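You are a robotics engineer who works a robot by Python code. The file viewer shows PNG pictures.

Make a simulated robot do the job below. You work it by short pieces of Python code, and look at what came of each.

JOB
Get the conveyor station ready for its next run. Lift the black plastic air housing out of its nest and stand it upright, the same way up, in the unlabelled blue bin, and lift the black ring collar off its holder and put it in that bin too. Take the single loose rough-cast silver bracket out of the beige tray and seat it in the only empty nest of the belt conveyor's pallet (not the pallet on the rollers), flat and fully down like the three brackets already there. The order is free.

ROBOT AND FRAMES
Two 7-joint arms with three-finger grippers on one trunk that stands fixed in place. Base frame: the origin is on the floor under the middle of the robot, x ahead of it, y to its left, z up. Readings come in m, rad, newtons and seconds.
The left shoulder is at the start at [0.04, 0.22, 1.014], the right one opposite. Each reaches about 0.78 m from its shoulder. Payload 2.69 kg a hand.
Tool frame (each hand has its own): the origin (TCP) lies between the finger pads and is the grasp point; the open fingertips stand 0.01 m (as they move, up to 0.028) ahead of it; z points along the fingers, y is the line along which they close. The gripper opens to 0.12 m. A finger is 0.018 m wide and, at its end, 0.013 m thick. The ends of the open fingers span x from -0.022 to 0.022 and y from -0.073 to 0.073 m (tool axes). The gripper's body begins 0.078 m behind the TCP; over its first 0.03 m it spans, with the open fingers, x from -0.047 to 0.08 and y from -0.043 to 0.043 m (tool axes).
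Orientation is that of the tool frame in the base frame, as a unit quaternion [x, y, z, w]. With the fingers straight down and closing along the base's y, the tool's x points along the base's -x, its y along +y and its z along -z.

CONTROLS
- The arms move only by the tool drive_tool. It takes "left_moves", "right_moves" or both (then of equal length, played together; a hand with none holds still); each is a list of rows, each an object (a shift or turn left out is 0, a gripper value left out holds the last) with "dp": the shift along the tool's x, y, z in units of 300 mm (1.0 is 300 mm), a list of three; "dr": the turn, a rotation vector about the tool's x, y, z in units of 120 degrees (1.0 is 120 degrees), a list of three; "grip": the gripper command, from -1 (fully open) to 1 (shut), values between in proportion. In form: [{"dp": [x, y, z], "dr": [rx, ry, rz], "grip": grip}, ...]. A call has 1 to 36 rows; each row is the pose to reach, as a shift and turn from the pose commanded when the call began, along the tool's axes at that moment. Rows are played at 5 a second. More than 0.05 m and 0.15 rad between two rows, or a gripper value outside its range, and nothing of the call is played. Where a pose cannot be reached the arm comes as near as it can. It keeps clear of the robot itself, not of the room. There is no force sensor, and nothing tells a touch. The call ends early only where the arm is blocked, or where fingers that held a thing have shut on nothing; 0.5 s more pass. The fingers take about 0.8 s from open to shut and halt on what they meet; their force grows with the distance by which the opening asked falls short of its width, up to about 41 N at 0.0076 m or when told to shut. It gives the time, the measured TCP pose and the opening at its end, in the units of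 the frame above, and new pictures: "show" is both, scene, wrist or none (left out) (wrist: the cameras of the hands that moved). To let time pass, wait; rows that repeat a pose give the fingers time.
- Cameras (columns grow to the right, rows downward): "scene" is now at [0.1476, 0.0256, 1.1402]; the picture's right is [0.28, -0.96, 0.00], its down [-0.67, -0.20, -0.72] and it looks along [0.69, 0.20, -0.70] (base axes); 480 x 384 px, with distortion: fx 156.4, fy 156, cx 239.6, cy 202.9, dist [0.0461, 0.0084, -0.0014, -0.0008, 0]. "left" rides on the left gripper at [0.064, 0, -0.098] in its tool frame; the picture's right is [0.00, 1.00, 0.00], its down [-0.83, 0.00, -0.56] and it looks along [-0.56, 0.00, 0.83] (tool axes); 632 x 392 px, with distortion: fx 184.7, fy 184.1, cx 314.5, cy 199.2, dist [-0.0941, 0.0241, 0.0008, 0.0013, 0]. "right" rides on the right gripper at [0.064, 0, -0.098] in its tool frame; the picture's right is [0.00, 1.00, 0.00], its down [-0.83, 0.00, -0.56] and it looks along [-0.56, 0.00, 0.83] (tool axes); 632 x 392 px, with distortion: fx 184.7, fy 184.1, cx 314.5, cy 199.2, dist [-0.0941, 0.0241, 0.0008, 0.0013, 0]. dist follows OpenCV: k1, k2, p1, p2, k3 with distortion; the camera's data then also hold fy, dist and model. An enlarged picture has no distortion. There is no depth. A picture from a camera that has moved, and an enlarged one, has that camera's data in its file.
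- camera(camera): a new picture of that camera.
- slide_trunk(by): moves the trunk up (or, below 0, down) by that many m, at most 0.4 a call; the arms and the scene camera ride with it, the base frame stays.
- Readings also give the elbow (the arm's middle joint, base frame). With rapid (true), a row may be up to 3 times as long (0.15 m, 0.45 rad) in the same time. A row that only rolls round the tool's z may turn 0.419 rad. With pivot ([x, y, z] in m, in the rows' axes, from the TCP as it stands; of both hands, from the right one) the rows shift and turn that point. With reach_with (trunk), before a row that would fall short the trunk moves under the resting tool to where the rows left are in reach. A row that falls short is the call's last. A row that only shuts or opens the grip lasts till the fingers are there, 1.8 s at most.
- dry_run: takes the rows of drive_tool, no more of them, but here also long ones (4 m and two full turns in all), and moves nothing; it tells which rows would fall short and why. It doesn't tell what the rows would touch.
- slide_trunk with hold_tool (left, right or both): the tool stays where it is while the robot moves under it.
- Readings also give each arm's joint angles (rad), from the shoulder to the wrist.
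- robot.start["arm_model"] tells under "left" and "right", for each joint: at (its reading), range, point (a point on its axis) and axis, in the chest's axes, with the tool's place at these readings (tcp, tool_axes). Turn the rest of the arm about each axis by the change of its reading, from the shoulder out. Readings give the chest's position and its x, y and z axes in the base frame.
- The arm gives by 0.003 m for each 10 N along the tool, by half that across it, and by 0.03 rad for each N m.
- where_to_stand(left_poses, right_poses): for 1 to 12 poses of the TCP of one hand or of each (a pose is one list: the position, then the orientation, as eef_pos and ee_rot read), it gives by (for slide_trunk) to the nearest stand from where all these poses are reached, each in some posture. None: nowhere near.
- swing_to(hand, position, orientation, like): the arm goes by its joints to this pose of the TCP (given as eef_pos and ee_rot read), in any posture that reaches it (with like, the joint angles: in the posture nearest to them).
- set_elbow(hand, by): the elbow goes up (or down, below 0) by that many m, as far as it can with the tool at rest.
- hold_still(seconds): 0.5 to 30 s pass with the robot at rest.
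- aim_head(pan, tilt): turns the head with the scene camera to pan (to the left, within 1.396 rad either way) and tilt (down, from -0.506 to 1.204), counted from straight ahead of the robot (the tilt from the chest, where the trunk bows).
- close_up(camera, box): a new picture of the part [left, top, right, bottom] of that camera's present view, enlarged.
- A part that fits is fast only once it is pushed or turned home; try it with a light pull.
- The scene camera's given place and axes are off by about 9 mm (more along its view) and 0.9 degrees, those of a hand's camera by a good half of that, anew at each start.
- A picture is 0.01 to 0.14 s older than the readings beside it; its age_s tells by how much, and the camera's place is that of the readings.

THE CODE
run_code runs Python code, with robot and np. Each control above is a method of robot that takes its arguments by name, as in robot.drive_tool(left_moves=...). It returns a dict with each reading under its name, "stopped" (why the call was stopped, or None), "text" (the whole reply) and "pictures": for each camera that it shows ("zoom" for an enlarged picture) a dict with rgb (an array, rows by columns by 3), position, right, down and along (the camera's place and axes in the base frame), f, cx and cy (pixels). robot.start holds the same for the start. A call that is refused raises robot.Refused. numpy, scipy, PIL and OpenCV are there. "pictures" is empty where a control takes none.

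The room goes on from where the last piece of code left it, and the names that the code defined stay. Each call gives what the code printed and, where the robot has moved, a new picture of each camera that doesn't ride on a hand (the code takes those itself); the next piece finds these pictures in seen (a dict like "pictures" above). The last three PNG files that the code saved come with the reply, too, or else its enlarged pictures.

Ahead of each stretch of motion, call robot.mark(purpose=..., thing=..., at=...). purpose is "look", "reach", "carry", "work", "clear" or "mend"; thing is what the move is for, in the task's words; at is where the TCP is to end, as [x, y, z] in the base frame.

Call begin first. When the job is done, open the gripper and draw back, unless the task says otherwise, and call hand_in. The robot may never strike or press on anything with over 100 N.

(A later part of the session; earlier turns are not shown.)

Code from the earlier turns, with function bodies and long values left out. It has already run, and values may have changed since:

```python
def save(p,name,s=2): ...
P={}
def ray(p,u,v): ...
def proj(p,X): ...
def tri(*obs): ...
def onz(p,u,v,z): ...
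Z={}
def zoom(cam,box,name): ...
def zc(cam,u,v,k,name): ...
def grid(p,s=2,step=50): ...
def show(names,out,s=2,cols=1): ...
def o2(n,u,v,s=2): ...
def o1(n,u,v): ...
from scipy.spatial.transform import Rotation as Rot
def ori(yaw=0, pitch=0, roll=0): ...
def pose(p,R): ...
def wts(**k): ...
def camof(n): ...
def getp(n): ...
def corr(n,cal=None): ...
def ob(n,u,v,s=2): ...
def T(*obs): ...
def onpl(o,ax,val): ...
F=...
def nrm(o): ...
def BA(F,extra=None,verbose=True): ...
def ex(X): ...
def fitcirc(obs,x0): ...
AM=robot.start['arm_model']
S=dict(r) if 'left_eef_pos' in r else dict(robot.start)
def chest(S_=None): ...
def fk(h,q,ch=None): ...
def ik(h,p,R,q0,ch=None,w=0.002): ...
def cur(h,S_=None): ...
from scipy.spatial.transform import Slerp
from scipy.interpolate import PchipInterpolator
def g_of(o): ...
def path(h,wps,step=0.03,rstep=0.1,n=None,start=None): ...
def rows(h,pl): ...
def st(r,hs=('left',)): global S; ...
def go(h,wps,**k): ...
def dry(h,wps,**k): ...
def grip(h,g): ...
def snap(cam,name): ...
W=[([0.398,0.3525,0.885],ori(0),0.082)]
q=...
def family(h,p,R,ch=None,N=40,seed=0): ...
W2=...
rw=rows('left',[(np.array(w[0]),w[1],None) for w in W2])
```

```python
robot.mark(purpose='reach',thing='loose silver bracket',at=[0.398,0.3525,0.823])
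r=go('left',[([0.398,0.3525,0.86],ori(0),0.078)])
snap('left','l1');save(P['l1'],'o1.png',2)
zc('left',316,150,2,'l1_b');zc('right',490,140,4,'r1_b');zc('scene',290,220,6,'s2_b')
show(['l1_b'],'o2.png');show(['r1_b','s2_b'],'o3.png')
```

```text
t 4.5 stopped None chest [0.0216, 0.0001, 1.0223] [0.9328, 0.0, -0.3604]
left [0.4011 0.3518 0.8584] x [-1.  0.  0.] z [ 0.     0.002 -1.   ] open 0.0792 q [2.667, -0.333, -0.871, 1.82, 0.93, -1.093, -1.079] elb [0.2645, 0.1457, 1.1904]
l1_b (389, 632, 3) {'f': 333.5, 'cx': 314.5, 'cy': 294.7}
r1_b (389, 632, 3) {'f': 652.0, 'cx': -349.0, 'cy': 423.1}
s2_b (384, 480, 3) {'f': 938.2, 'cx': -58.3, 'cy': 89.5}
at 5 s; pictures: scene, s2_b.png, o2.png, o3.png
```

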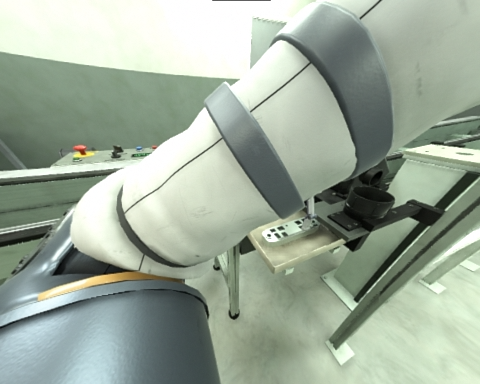

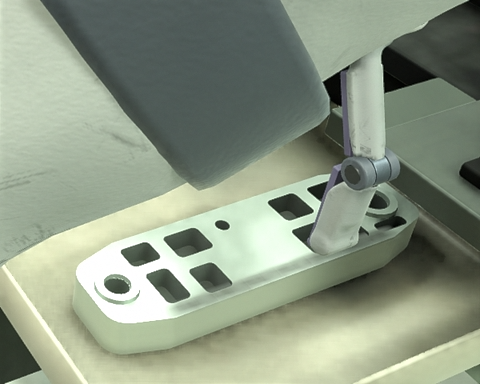

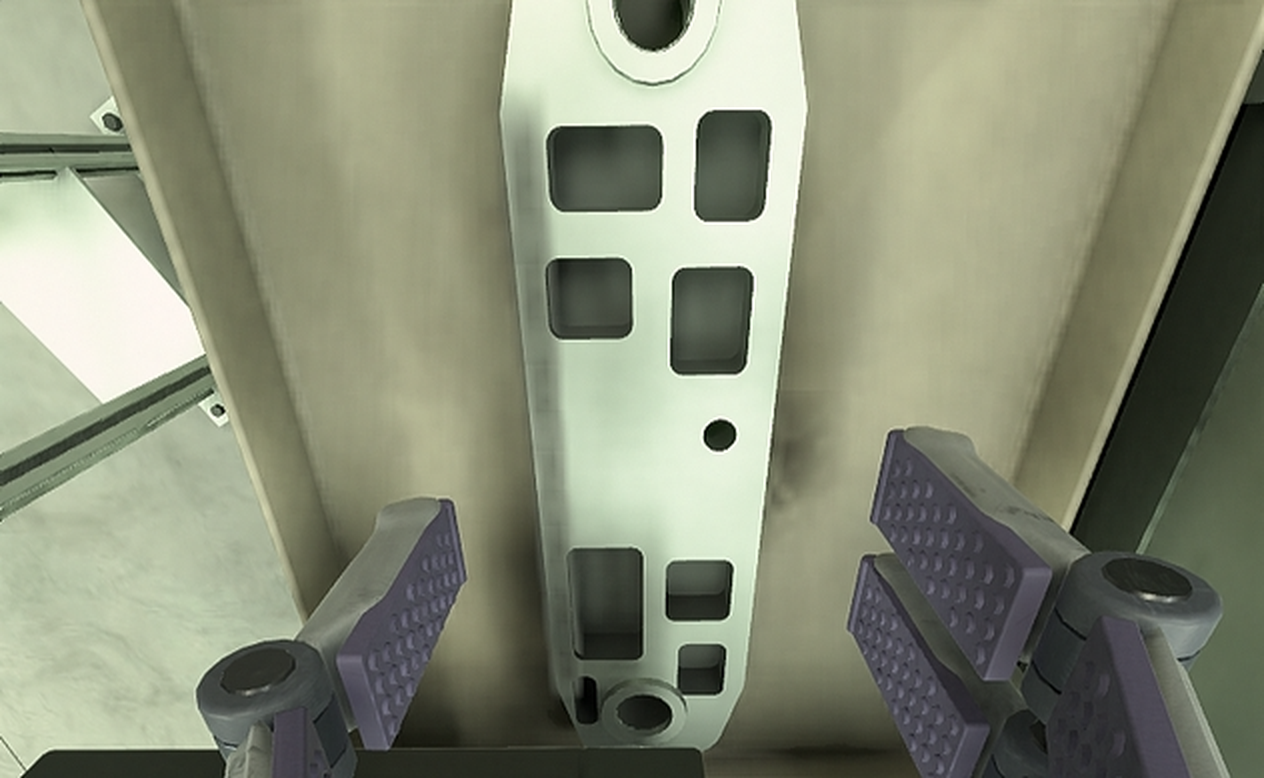

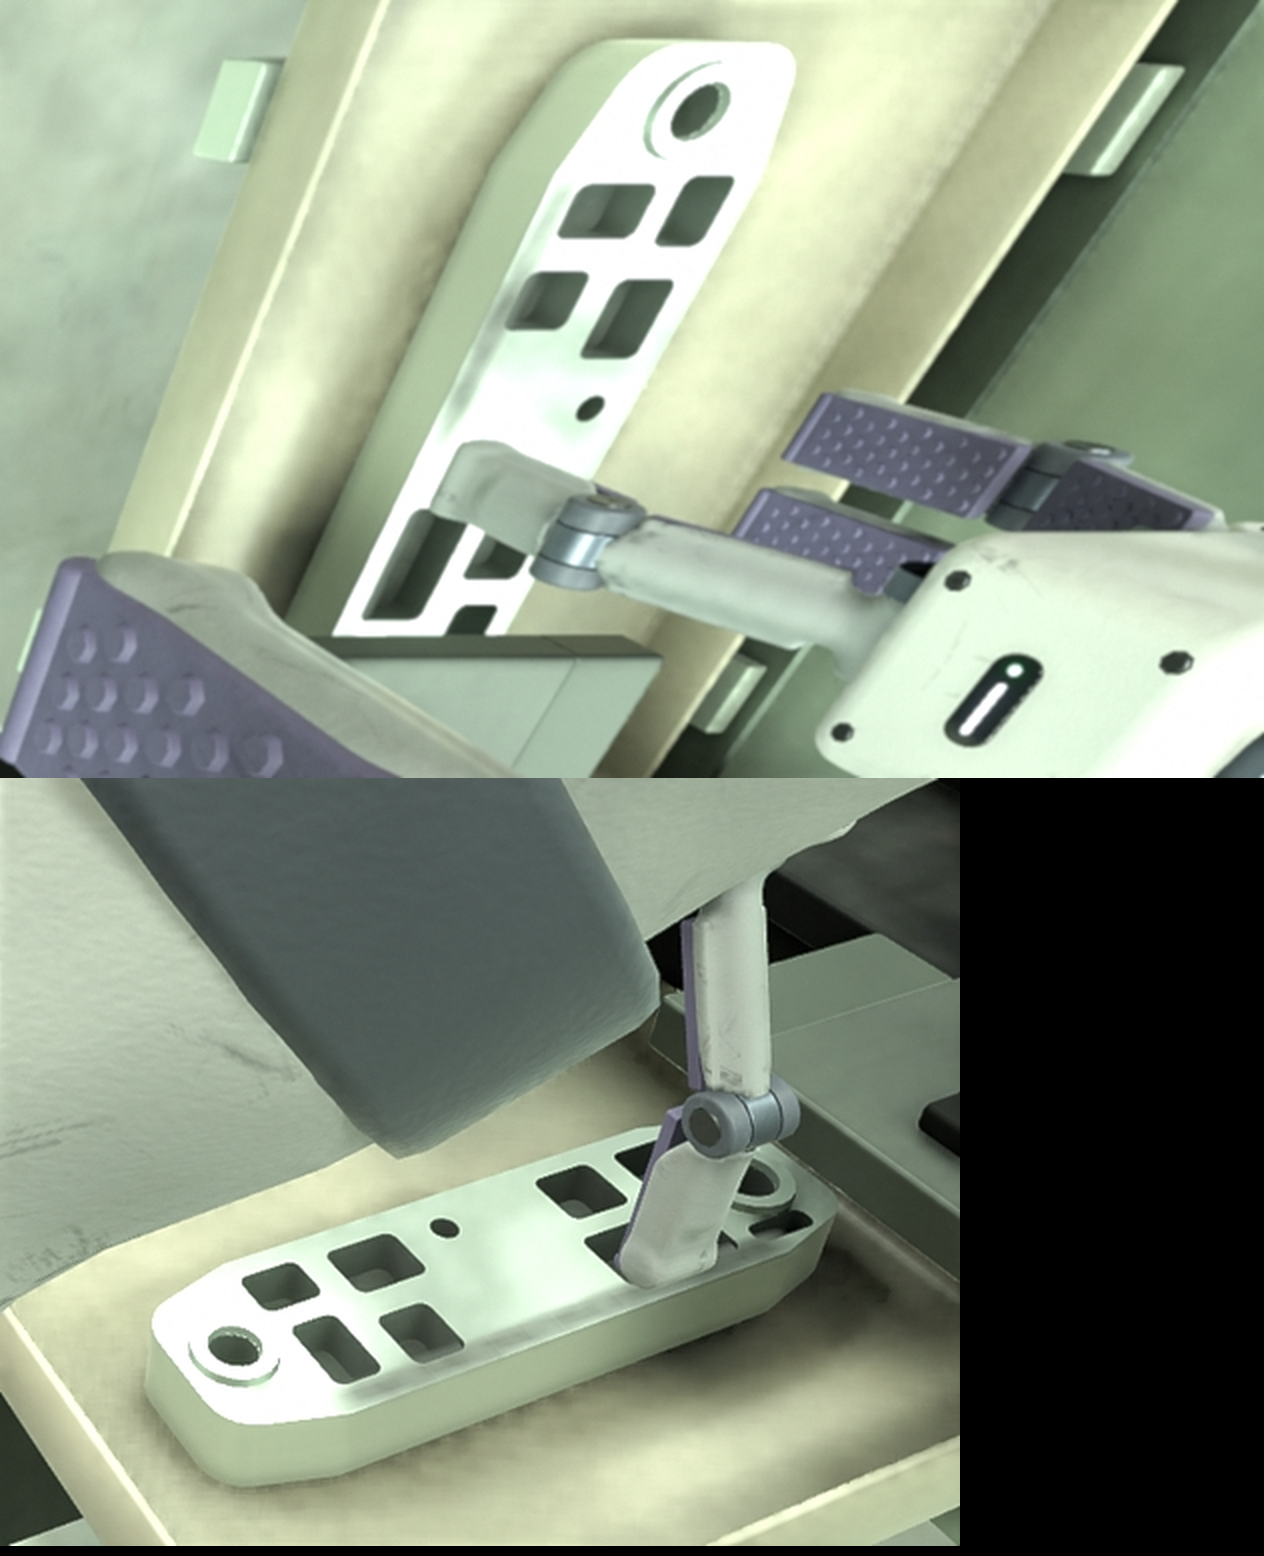

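```python
F['bsmall']+=[('l1_b',720,435),('r1_b',590,408)]
F['ft1']+=[('l1_b',113,121)];F['ft2']+=[('l1_b',218,410)]
F['bfar']=[('l1_b',644,712),('s1_b',745,278),('s_b',342,62,1)]
F['tipA']=[('l1_b',890,432),('r1_b',824,394)]
F['tipB']=[('l1_b',870,520),('r1_b',781,458)]
F['tipC']=[('l1_b',863,557),('r1_b',757,490)]
F['cornR']=[('l1_b',807,108),('l_b',708,240)]
F['cornL']=[('l1_b',501,113),('l_b',540,240),('s2_b',352,634)]
X=BA(F,ex,False)
p0,Rl=cur('left')
for k in['bhole','bsmall','bfar','tipA','tipB','tipC','cornR','cornL','div1a','wash','nl','bnr','plc']:print(k,X[k].round(4),(Rl.T@(X[k]-p0)).round(4),T(*F[k])[1])
z=X['bsmall'][2]
print([onpl(('l1_b',u,v),2,z) for u,v in[(501,113),(549,682),(807,108),(745,685)]])
print('thumb',[(Rl.T@(onpl(('l1_b',u,v),2,X['tipA'][2])-p0)).round(4) for u,v in[(452,501),(467,577),(380,512)]])
print('bottom',onpl(('s2_b',340,695),1,X['cornL'][1]),onpl(('r1_b',496,160),1,X['cornL'][1]))
```

```text
scene [ 0.0004  0.0094  0.0006  0.0046  0.0026 -0.0091] [0.0014 0.0024 0.0018 0.0026 0.0034 0.0025]
left [-0.0055 -0.0012 -0.0013 -0.002  -0.0067 -0.0033] [0.0018 0.002  0.0025 0.0012 0.0022 0.0031]
right [ 0.0028  0.0016 -0.0013 -0.0066  0.0008  0.0011] [0.0017 0.0023 0.0024 0.0029 0.003  0.003 ]
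bhole [0.3133 0.3491 0.8127] [ 0.0878 -0.0028  0.0456] [0.0002, 0.0005, 0.0003, 0.0001]
bsmall [0.3899 0.3653 0.811 ] [0.0112 0.0134 0.0474] [0.0001, 0.0002, 0.0002, 0.0002, 0.0003, 0.0001]
bfar [0.4773 0.3481 0.8122] [-0.0762 -0.0038  0.0462] [0.0004, 0.0003, 0.0001]
tipA [0.3761 0.3905 0.8467] [0.025  0.0387 0.0118] [0.0001, 0.0001]
tipB [0.3934 0.3904 0.8467] [0.0077 0.0385 0.0118] [0.0002, 0.0002]
tipC [0.4027 0.3912 0.845 ] [-0.0016  0.0394  0.0135] [0.0001, 0.0001]
cornR [0.3287 0.3766 0.8132] [0.0724 0.0247 0.0453] [0.0003, 0.0003]
cornL [0.3288 0.3215 0.8108] [ 0.0723 -0.0304  0.0475] [0.0001, 0.0002, 0.0001]
div1a [0.3119 0.5006 0.9445] [ 0.0892  0.1489 -0.0858] [0.0001, 0.0001]
wash [0.6404 0.4077 1.0239] [-0.2393  0.0563 -0.1654] [0.0, 0.0001, 0.0001]
nl [ 0.3045 -0.2215  0.7869] [ 0.0966 -0.5734  0.0704] [0.0006, 0.0003, 0.0003]
bnr [ 0.4227 -0.3943  0.6617] [-0.0216 -0.7465  0.1953] [0.0012, 0.001, 0.0002]
plc [0.438  0.3581 0.8768] [-0.0369  0.0063 -0.0184] [0.0003, 0.0005, 0.0007]
[array([0.3288, 0.3215, 0.811 ]), array([0.466, 0.32 , 0.811]), array([0.3285, 0.377 , 0.811 ]), array([0.4672, 0.378 , 0.811 ])]
thumb [array([ 0.012 , -0.0405,  0.0116]), array([-0.005 , -0.0401,  0.0116]), array([ 0.0097, -0.0545,  0.0116])]
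bottom [0.3292 0.3215 0.7891] [0.3274 0.3215 0.7898]
at 5 s; pictures: none, as the robot has not moved
```

```python
pS,RS=cur('left',robot.start)
print('open tip',RS.T@(onpl(('left',853,332),0,pS[0]-0.025)-pS),RS.T@(onpl(('left',837,381),0,pS[0]-0.0077)-pS),RS.T@(onpl(('left',853,332),1,pS[1]+0.059)-pS),RS.T@(onpl(('left',460,371),1,pS[1]-0.0608)-pS))
tgt=p0+np.array([0,-0.002,-0.040])
robot.mark(purpose='reach',thing='loose silver bracket',at=tgt.tolist())
r=go('left',[(tgt,ori(0),0.07)],n=5)
r=grip('left',1)
zc('left',316,150,1.7,'l2_b');zc('right',490,140,5,'r2_b');zc('scene',290,225,6,'s3_b')
show(['l2_b'],'o2.png');show(['r2_b','s3_b'],'o3.png')
```

```text
open tip [ 0.025       0.05560769 -0.00378879] [ 0.0077      0.05690409 -0.0019862 ] [0.0228     0.05899728 0.001418  ] [ 0.0103     -0.06080068  0.0002784 ]
t 6.0 stopped None chest [0.0212, 0.0004, 1.0198] [0.932, 0.0, -0.3625]
left [0.3994 0.3483 0.8197] x [-1.     0.     0.002] z [-0.002  0.    -1.   ] open 0.07 q [2.644, -0.283, -0.768, 1.854, 0.941, -0.955, -1.08] elb [0.2693, 0.1585, 1.1807]
t 7.2 stopped None chest [0.0212, 0.0004, 1.0198] [0.932, 0.0, -0.3626]
left [0.3999 0.348  0.8199] x [-1.    -0.     0.002] z [-0.002  0.004 -1.   ] open 0.0561 q [2.646, -0.284, -0.768, 1.854, 0.942, -0.953, -1.079] elb [0.2708, 0.1583, 1.1831]
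l2_b (389, 632, 3) {'f': 282.0, 'cx': 315.3, 'cy': 278.9}
r2_b (389, 632, 3) {'f': 803.8, 'cx': -505.2, 'cy': 475.7}
s3_b (384, 480, 3) {'f': 939.3, 'cx': -58.6, 'cy': 59.7}
at 7 s; pictures: scene, s3_b.png, o2.png, o3.png
```

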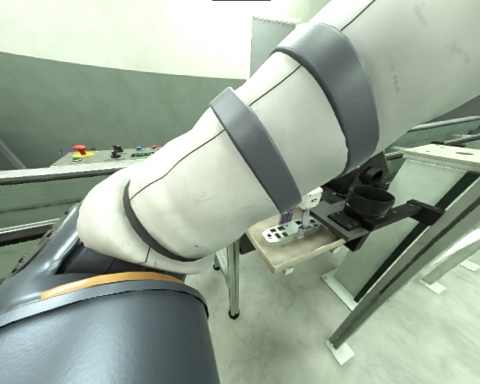

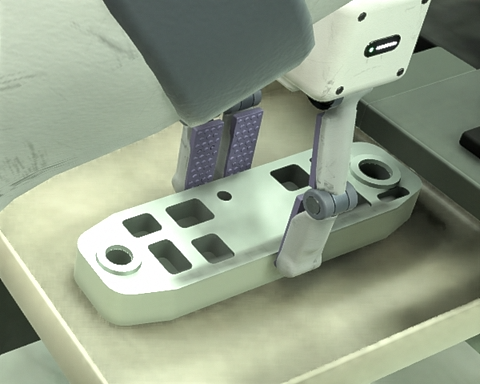

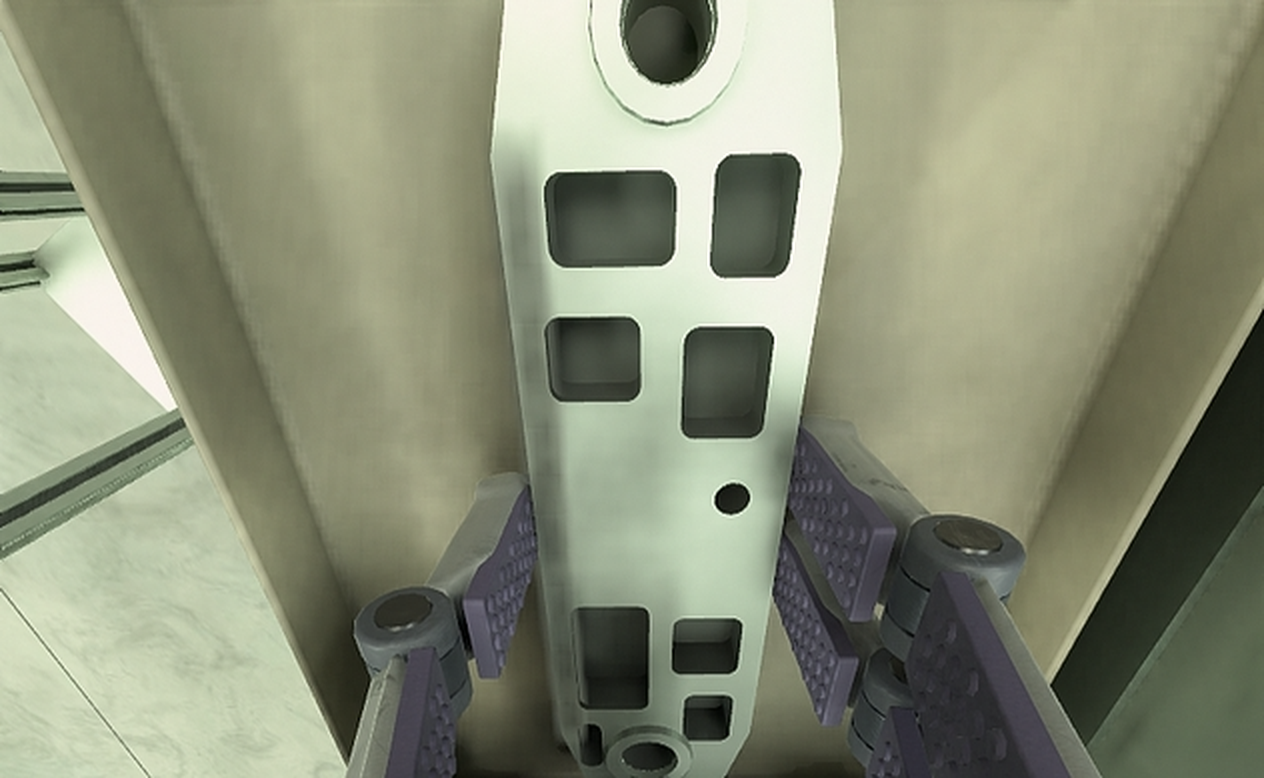

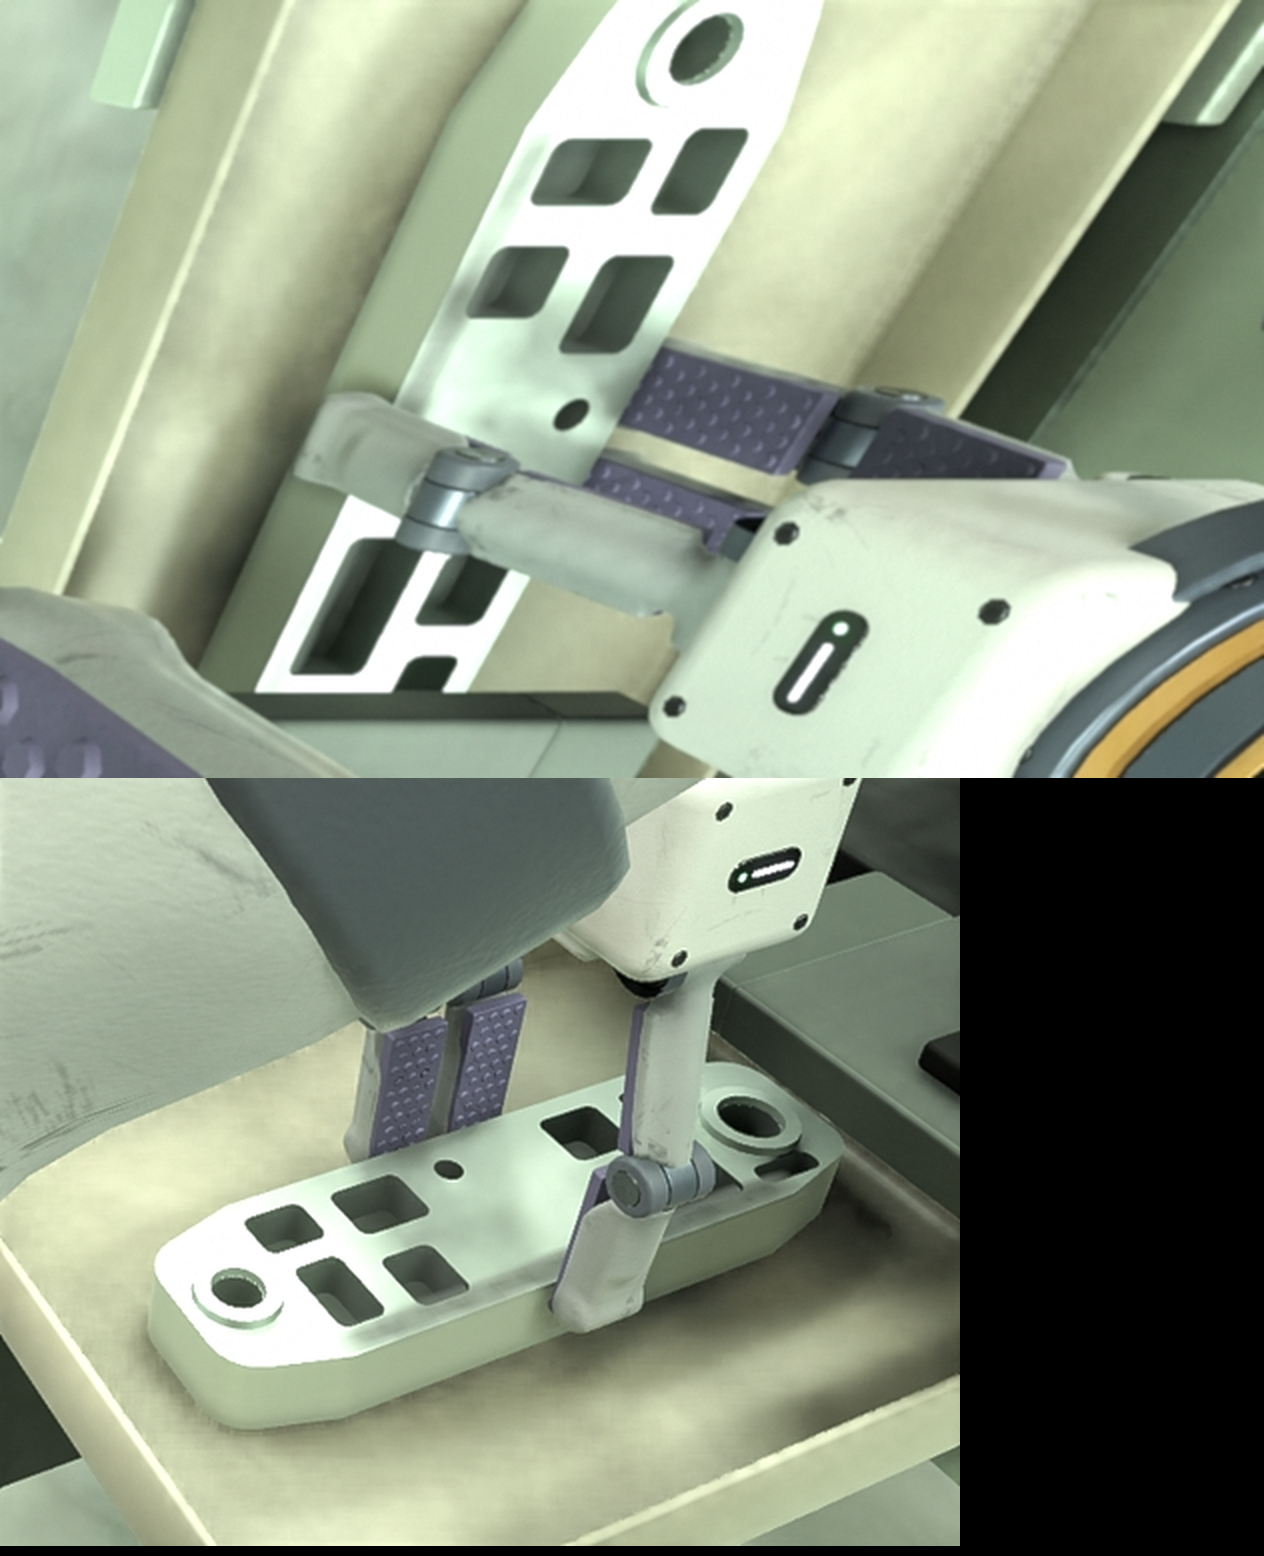

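```python
zc('left',322,60,4,'l2_near');zc('left',320,245,6,'l2_far')
p0,Rl=cur('left')
robot.mark(purpose='carry',thing='loose silver bracket',at=[0.273,0.64,1.03])
r=go('left',[(p0+[0,0,0.028],ori(0)),(p0+[-0.02,0.002,0.036],ori(0)),(p0+[-0.076,0.01,0.039],ori(0))],step=0.018)
zc('left',316,150,1.7,'l3_b');zc('scene',275,215,4,'s4_b')
show(['l3_b'],'o1.png');show(['s4_b'],'o2.png');show(['l2_near','l2_far'],'o3.png')
```

```text
l2_near (389, 632, 3) {'f': 627.1, 'cx': 289.3, 'cy': 704.1}
l2_far (389, 632, 3) {'f': 1064.2, 'cx': 283.6, 'cy': -75.6}
t 9.2 stopped None chest [0.0213, 0.0006, 1.0194] [0.9316, -0.0001, -0.3634]
left [0.3235 0.3587 0.8594] x [-1.    -0.    -0.004] z [ 0.004 -0.01  -1.   ] open 0.0561 q [2.854, -0.3, -0.838, 2.128, 0.878, -0.935, -1.255] elb [0.2291, 0.1541, 1.2261]
l3_b (389, 632, 3) {'f': 282.0, 'cx': 315.3, 'cy': 278.9}
s4_b (384, 480, 3) {'f': 627.2, 'cx': 100.9, 'cy': 143.7}
at 9 s; pictures: scene, o1.png, o2.png, o3.png
```

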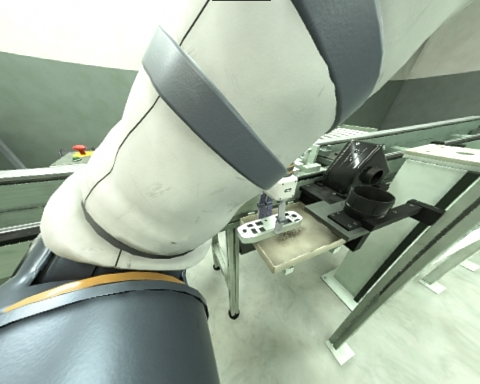

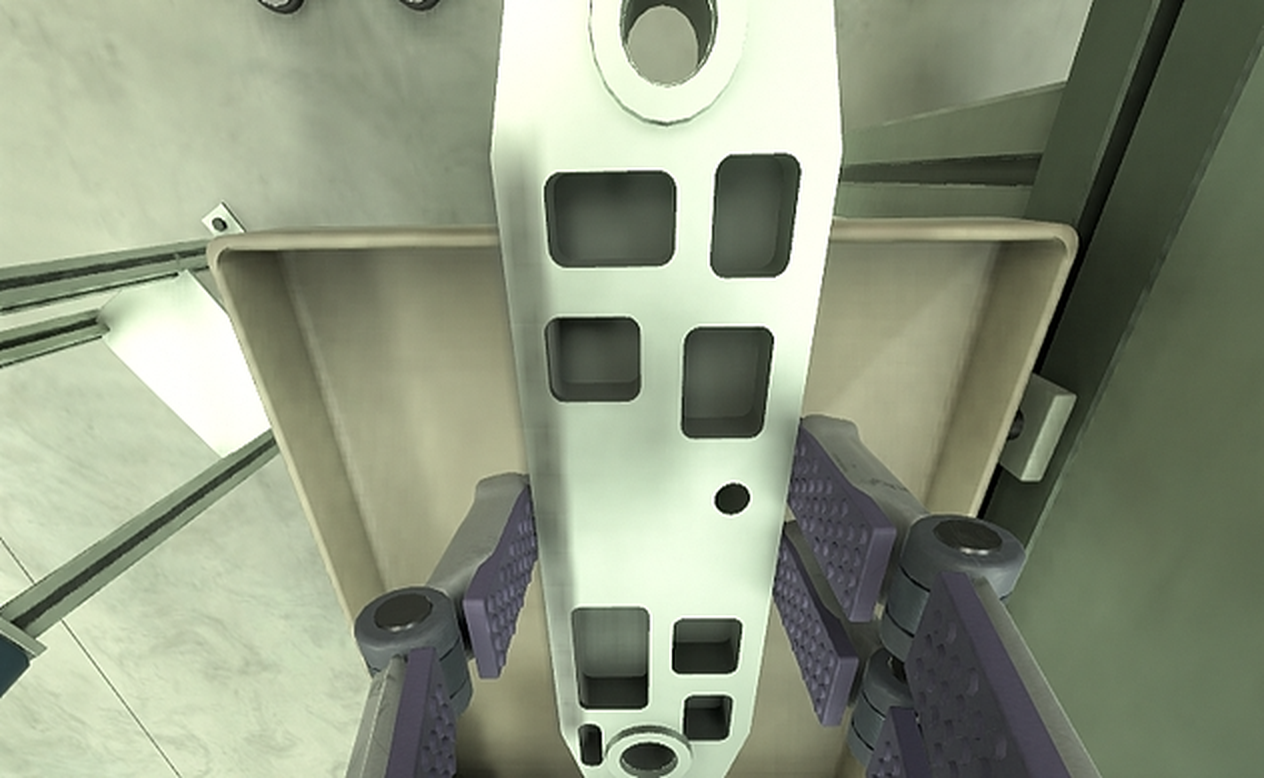

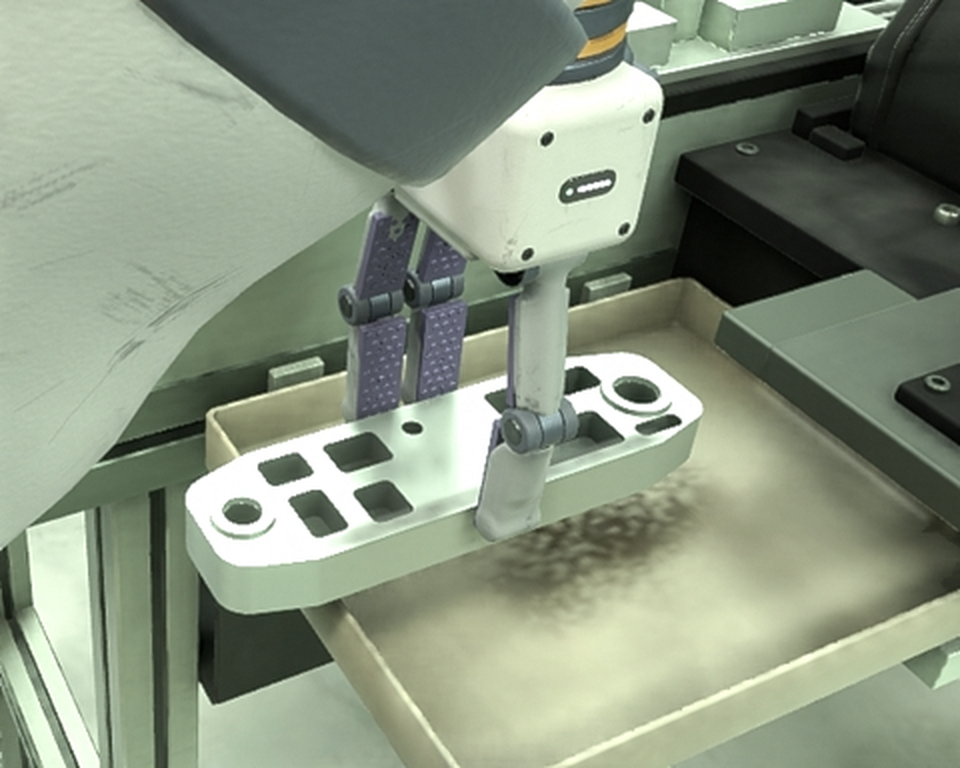

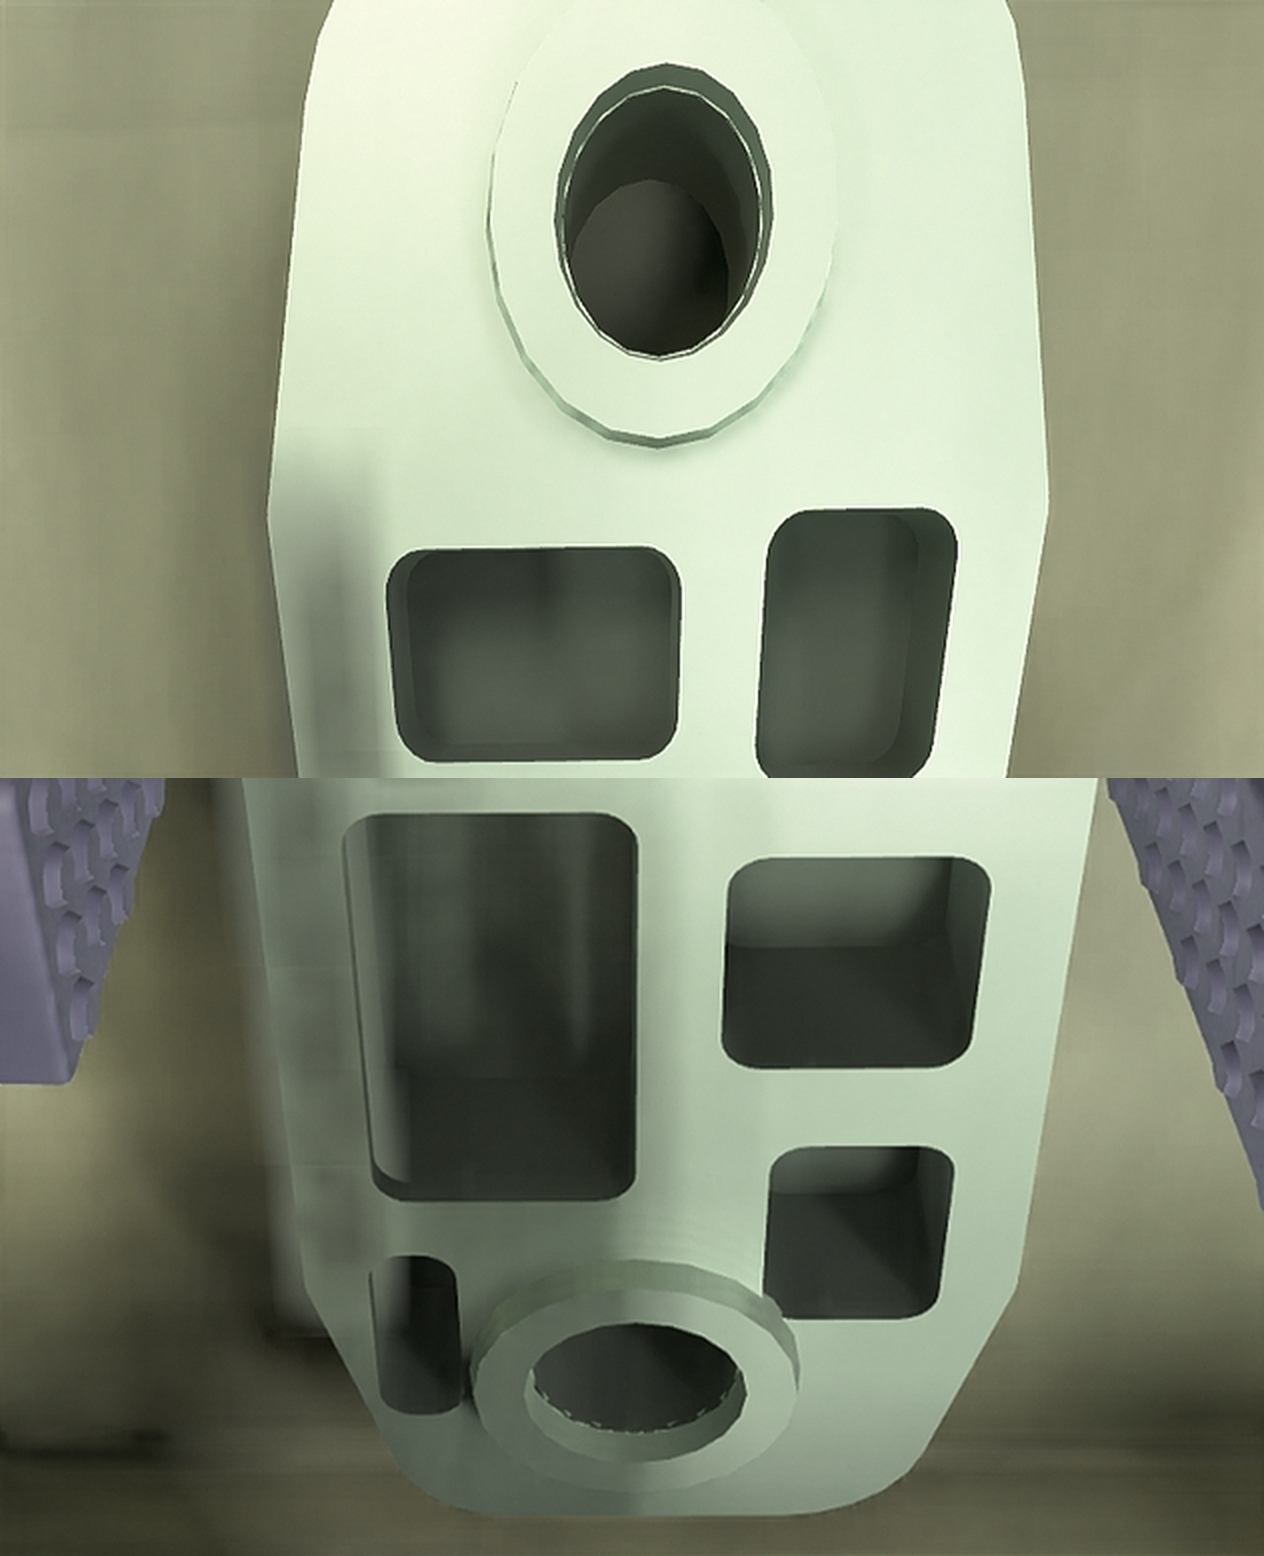

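```python
zc('right',470,90,3,'r3_b');S3=dict(S)
W=[([0.326,0.375,0.935],ori(0)),([0.36,0.40,1.035],ori(8)),([0.365,0.49,1.055],ori(50)),([0.345,0.60,1.045],ori(90))]
rw=rows('left',path('left',W));t=robot.dry_run(left_moves=rw)['text'];print(len(rw),t)
if 'every row' in t:
    r=go('left',W)
    snap('left','l4');save(P['l4'],'o1.png',2)
    zc('left',385,170,1.6,'l4_n');show(['l4_n'],'o2.png');show(['r3_b'],'o3.png')
```

```text
r3_b (389, 632, 3) {'f': 484.8, 'cx': -123.1, 'cy': 506.5}
23 every row is in reach
t 14.2 stopped None chest [0.0212, 0.0007, 1.02] [0.9322, -0.0001, -0.362]
left [0.344  0.5998 1.0464] x [ 0. -1. -0.] z [ 0.  0. -1.] open 0.0561 q [2.686, 0.447, -1.452, 0.665, 0.799, -1.82, 0.398] elb [0.2257, 0.3742, 1.1845]
l4_n (389, 632, 3) {'f': 268.8, 'cx': 205.9, 'cy': 243.0}
at 14 s; pictures: scene, l4_n.png, o2.png, o3.png
```

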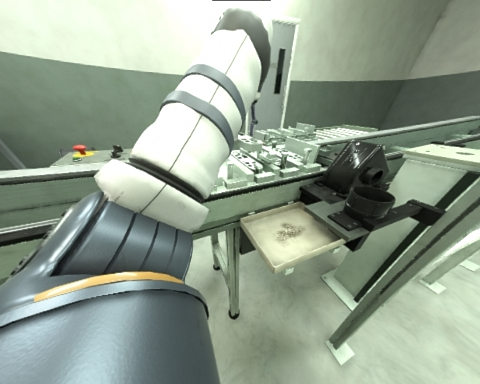

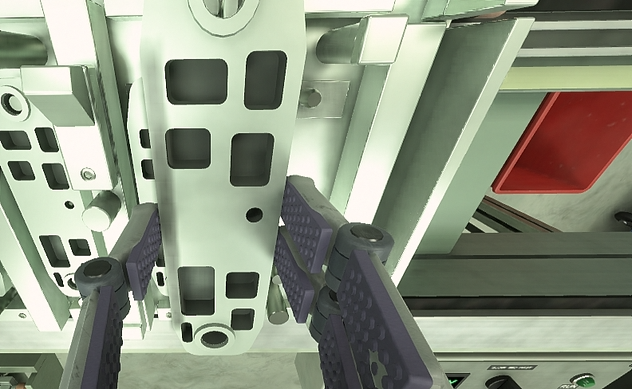

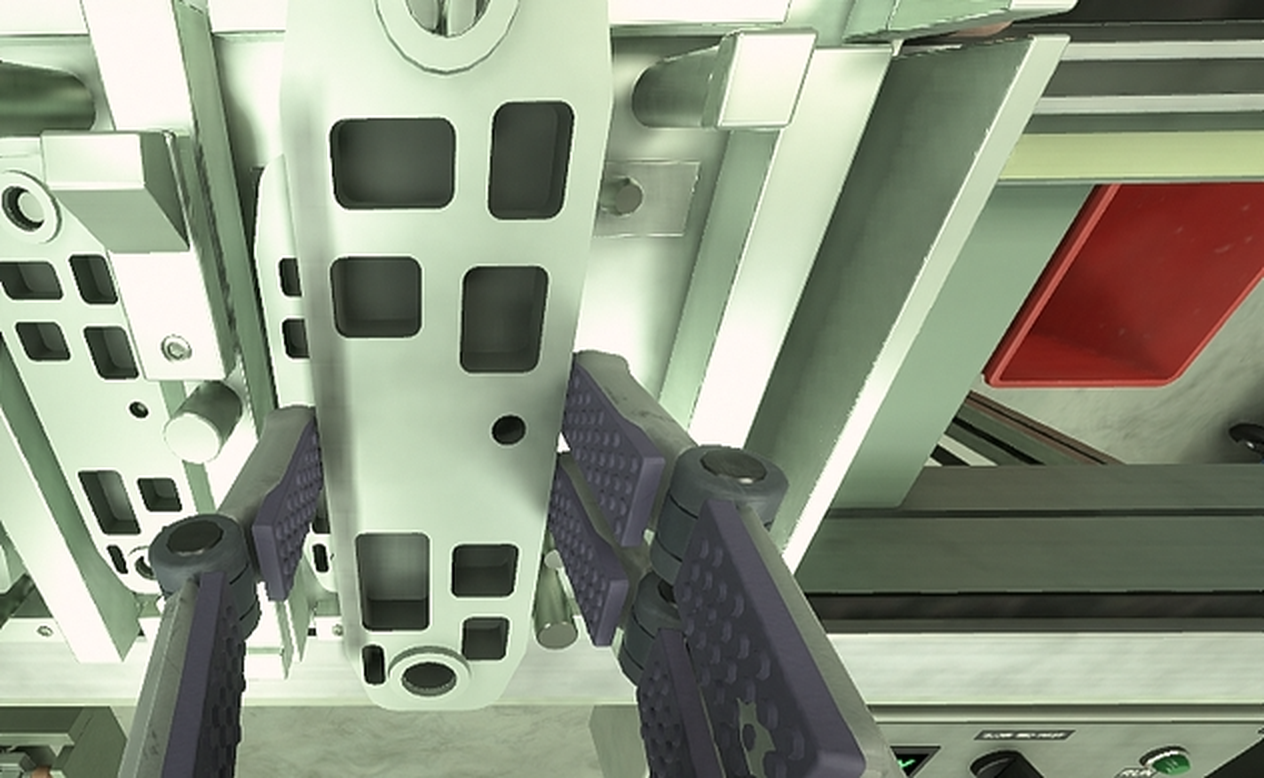

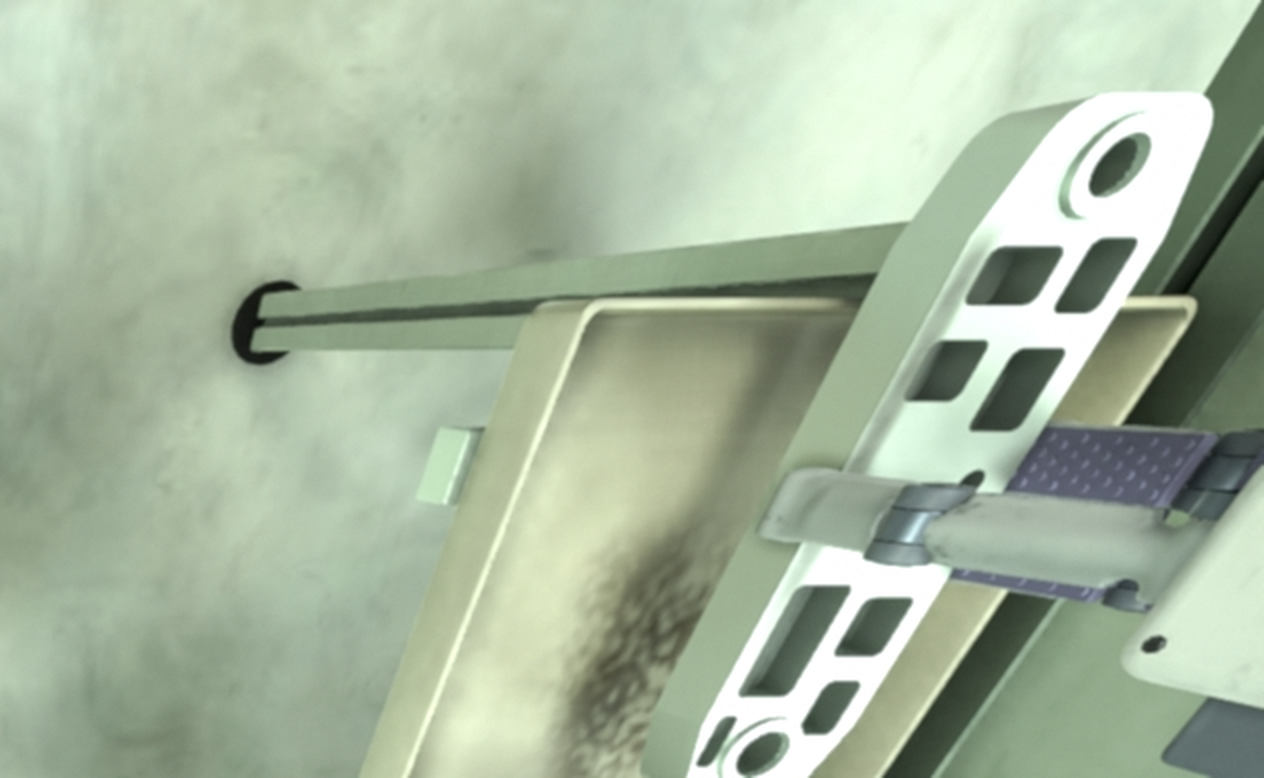

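```python
S4=dict(S)
def zat(cam,Xw,k,name):
    p=snap(cam,name+'_f');u,v=proj(corr(name+'_f'),Xw)[0];return zc(cam,u,v,k,name)
zat('left',[0.265,0.54,0.94],4,'l4_p1');zat('left',[0.274,0.72,0.94],6,'l4_p2');zat('left',[0.46,0.58,0.94],3,'l4_o')
show(['l4_p1'],'o1.png');show(['l4_p2'],'o2.png');show(['l4_o'],'o3.png')
```

```text
l4_p1 (389, 632, 3) {'f': 632.6, 'cx': -9.4, 'cy': 597.2}
l4_p2 (389, 632, 3) {'f': 1058.0, 'cx': 8.0, 'cy': 28.1}
l4_o (389, 632, 3) {'f': 494.3, 'cx': 608.9, 'cy': 392.2}
at 14 s; pictures: o1.png, o2.png, o3.png
```

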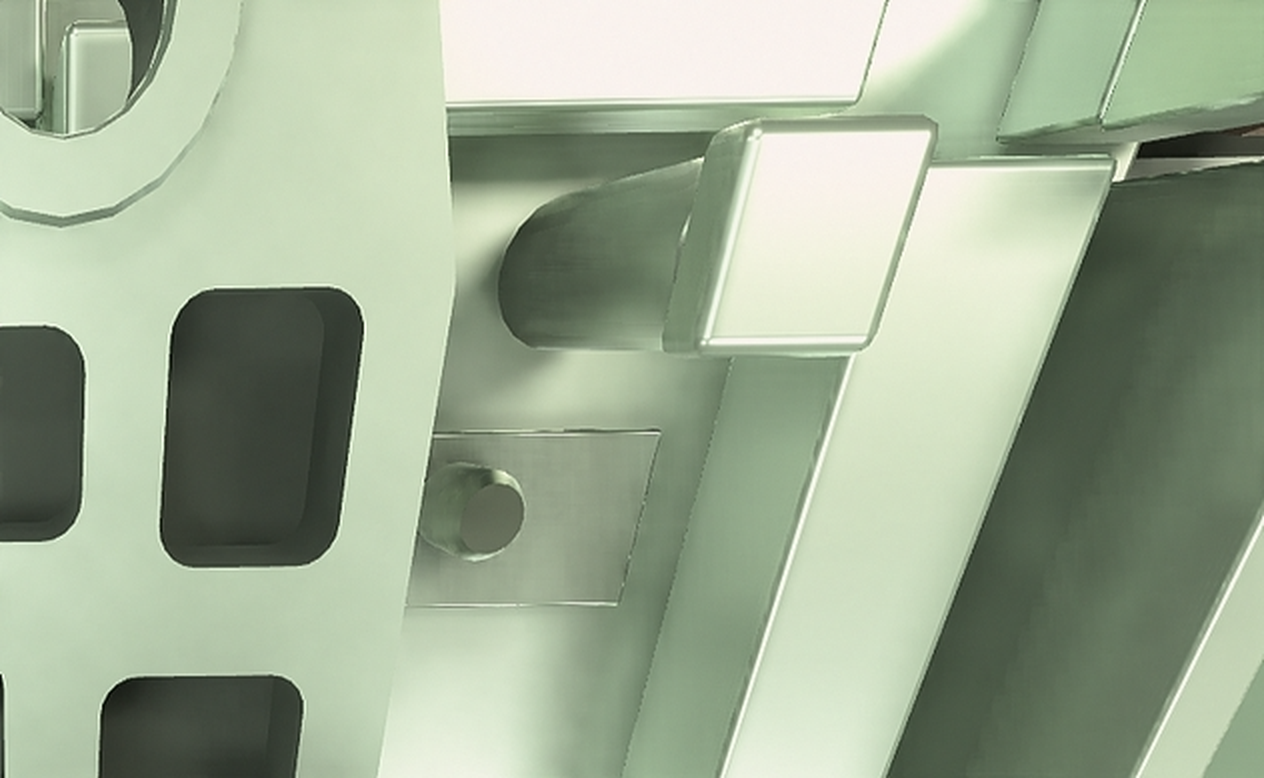

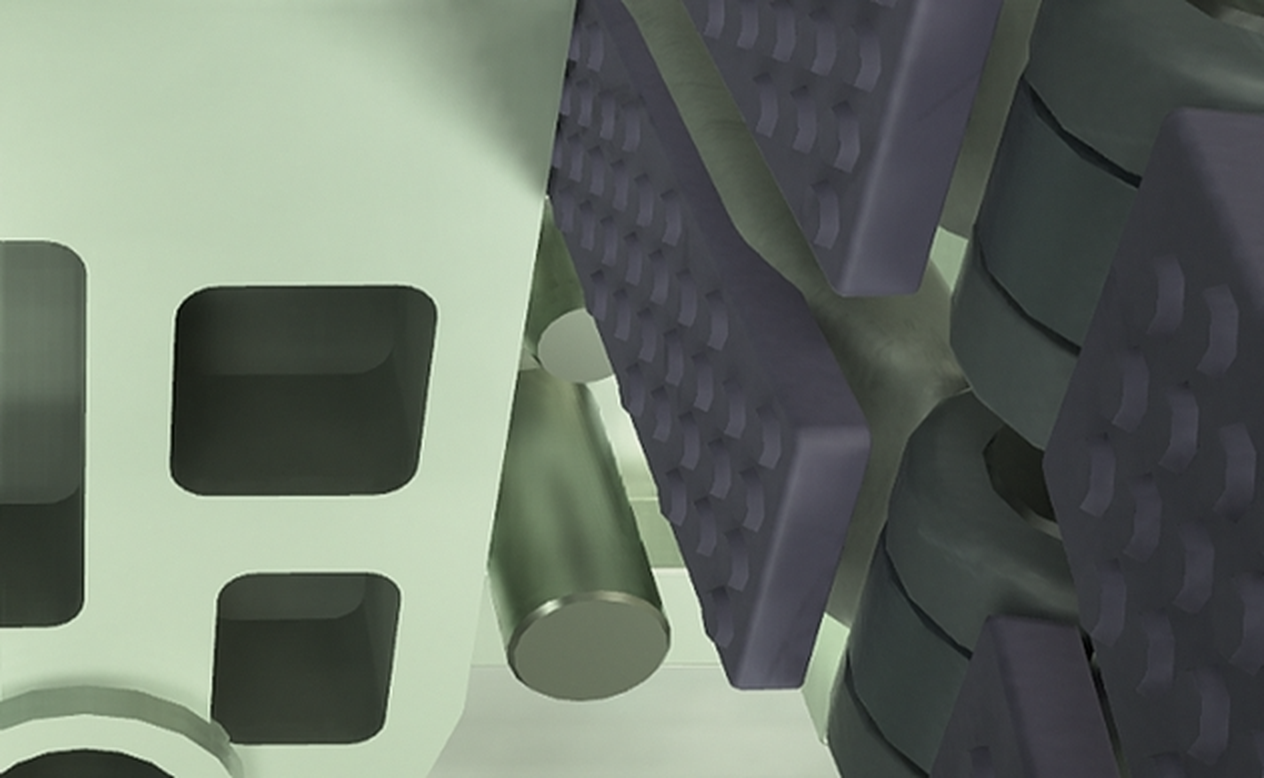

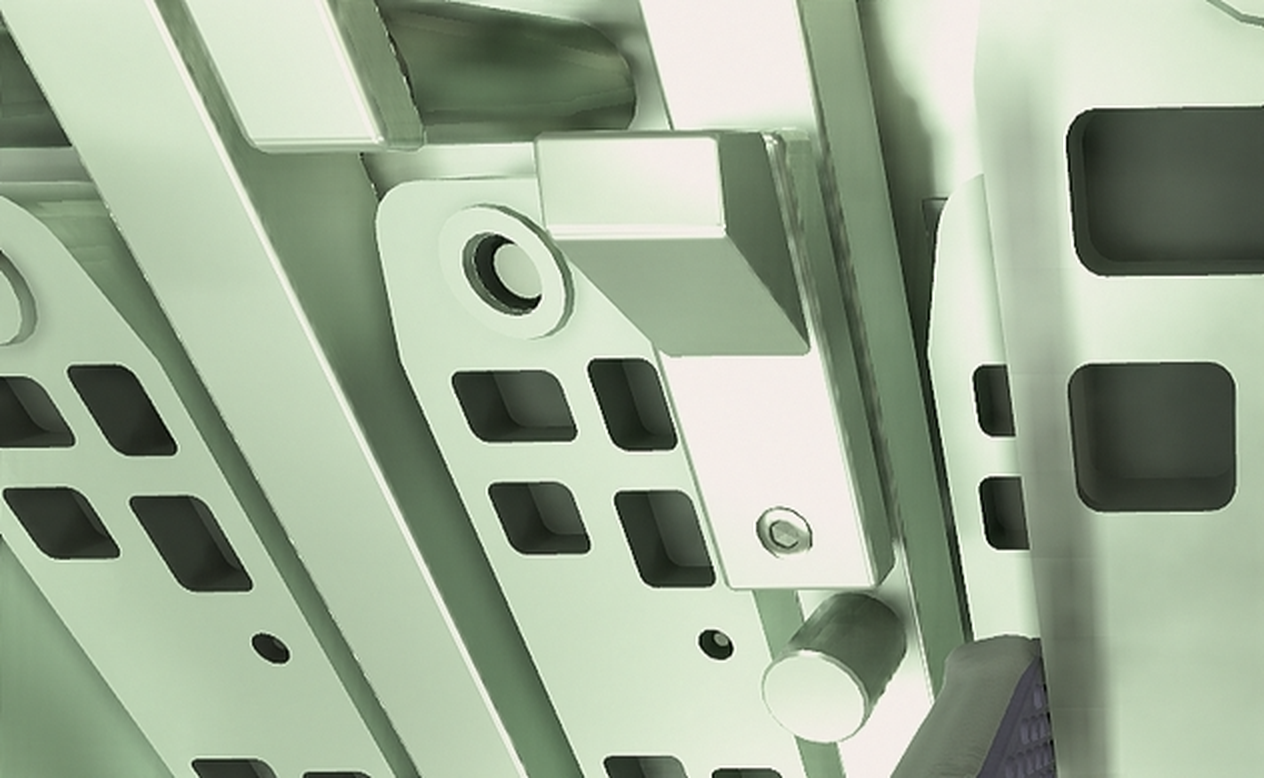

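```python
def repose(src,ref,name):
    p=dict(Z[src]);p.update({k:getp(ref)[k] for k in('position','right','down','along')});Z[name]=p
repose('l2_near','l3_b','l3_near');repose('l2_far','l3_b','l3_far')
F.update({'pin1':[('l4_p1',493,519),('l_n',433,291)],'pin2':[('l4_p2',586,345),('l_n',1080,290)],
'fpost':[('l4_p2',589,650),('b',577,73,1)],
'capA':[('l4_p1',753,130),('l_n',425,240)],'capB':[('l4_p1',929,126),('l_n',470,120)],'capC':[('l4_p1',868,340),('l_n',554,119)],'capD':[('l4_p1',706,344),('l_n',511,238)],
'br3s':[('l4_o',715,644),('l_n3',793,510),('r_n',1143,684)],'cyl':[('l4_o',815,697),('l_n3',924,445),('s1_n',432,238)],
'blk1':[('l4_p1',858,102),('l_n',308,91)],
'hN':[('r3_b',1120,164),('s4_b',241,511),('l3_near',664,211)],'hF':[('r3_b',762,750),('s4_b',636,390),('l3_far',636,615)],
'hS':[('s4_b',412,428),('l3_b',732,498)]})
F['clampscr']+=[('l4_o',784,531)];F['ft1']+=[('l3_b',220,224)]
X=BA(F,ex,False)
for k in['pin1','pin2','fpost','capA','capB','capC','capD','br3s','cyl','blk1','clampscr','div1a','div1b','hN','hF','hS','tipA','tipB','tipC','bsmall','wash','nl','bnr']:print(k,X[k].round(4),T(*F[k])[1])
p3,R3=cur('left',S3)
H={k:R3.T@(X[k]-p3) for k in('hN','hF','hS')};print(H,np.linalg.norm(H['hN']-H['hF']),np.linalg.norm(X['pin1']-X['pin2']))
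z=X['hN'][2]
print('hole dia',np.linalg.norm(onpl(('l3_near',555,215),2,z)-onpl(('l3_near',773,208),2,z)),np.linalg.norm(onpl(('l3_near',566,220),2,z-.002)-onpl(('l3_near',761,215),2,z-.002)),np.linalg.norm(onpl(('l3_far',524,615),2,z)-onpl(('l3_far',747,615),2,z)))
z=X['pin1'][2]
print('pin dia',np.linalg.norm(onpl(('l4_p1',490,469),2,z-.003)-onpl(('l4_p1',472,561),2,z-.003)),np.linalg.norm(onpl(('l4_p1',500,484),2,z)-onpl(('l4_p1',486,555),2,z)))
print('div0',onpl(('l4_p1',850,358),2,X['div1a'][2]),onpl(('l4_p1',722,776),2,X['div1a'][2]))
```

```text
scene [ 0.0003  0.0101  0.001   0.0055  0.0054 -0.0072] [0.0011 0.0024 0.0017 0.0024 0.0022 0.0012]
left [-0.0053 -0.0003 -0.0002 -0.0025 -0.009   0.0005] [0.0007 0.0016 0.0023 0.0009 0.0013 0.0019]
right [ 0.0012  0.0027 -0.     -0.0051  0.0014  0.0026] [0.0012 0.0022 0.0022 0.0026 0.0023 0.0021]
pin1 [0.2756 0.5557 0.9343] [0.0001, 0.0001]
pin2 [0.2773 0.7209 0.9337] [0.0002, 0.0002]
fpost [0.2759 0.7576 0.9532] [0.0001, 0.0001]
capA [0.2733 0.5169 0.9802] [0.0, 0.0]
capB [0.2556 0.5167 0.9796] [0.0004, 0.0004]
capC [0.2551 0.5343 0.9796] [0.0, 0.0]
capD [0.2732 0.5344 0.9814] [0.0002, 0.0002]
br3s [0.5005 0.6612 0.8785] [0.0293, 0.0332, 0.0621]
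cyl [0.4303 0.6271 0.9727] [0.0003, 0.0007, 0.001]
blk1 [0.2388 0.5093 0.932 ] [0.0003, 0.0003]
clampscr [0.4297 0.595  0.9686] [0.0004, 0.0002, 0.0002]
div1a [0.3141 0.5014 0.9433] [0.0, 0.0]
div1b [0.3391 0.5024 0.9431] [0.0001, 0.0001]
hN [0.2397 0.3597 0.8494] [0.0003, 0.0002, 0.0002]
hF [0.4037 0.3578 0.8499] [0.0007, 0.0009, 0.0005]
hS [0.316  0.3753 0.8471] [0.0004, 0.0004]
tipA [0.3781 0.391  0.8453] [0.0001, 0.0001]
tipB [0.3955 0.3907 0.8454] [0.0003, 0.0003]
tipC [0.4048 0.3915 0.8437] [0.0002, 0.0002]
bsmall [0.3918 0.3655 0.8095] [0.0001, 0.0002, 0.0002, 0.0002, 0.0003, 0.0001]
wash [0.6426 0.4067 1.0233] [0.0001, 0.0001, 0.0001]
nl [ 0.3046 -0.2225  0.7858] [0.0006, 0.0009, 0.0011]
bnr [ 0.4221 -0.3951  0.661 ] [0.001, 0.0008, 0.0011]
{'hN': array([0.08379766, 0.00105248, 0.00961076]), 'hF': array([-0.08012538, -0.00078142,  0.00985776]), 'hS': array([0.00754429, 0.0167639 , 0.0121173 ])} 0.16393348621958703 0.16525170963820768
hole dia 0.013601470508735444 0.012400403219250596 0.017902513789968183
pin dia 0.012000416659433133 0.009300537618869112
div0 [0.2359 0.5364 0.9433] [0.2356 0.5906 0.9433]
at 14 s; pictures: none, as the robot has not moved
```

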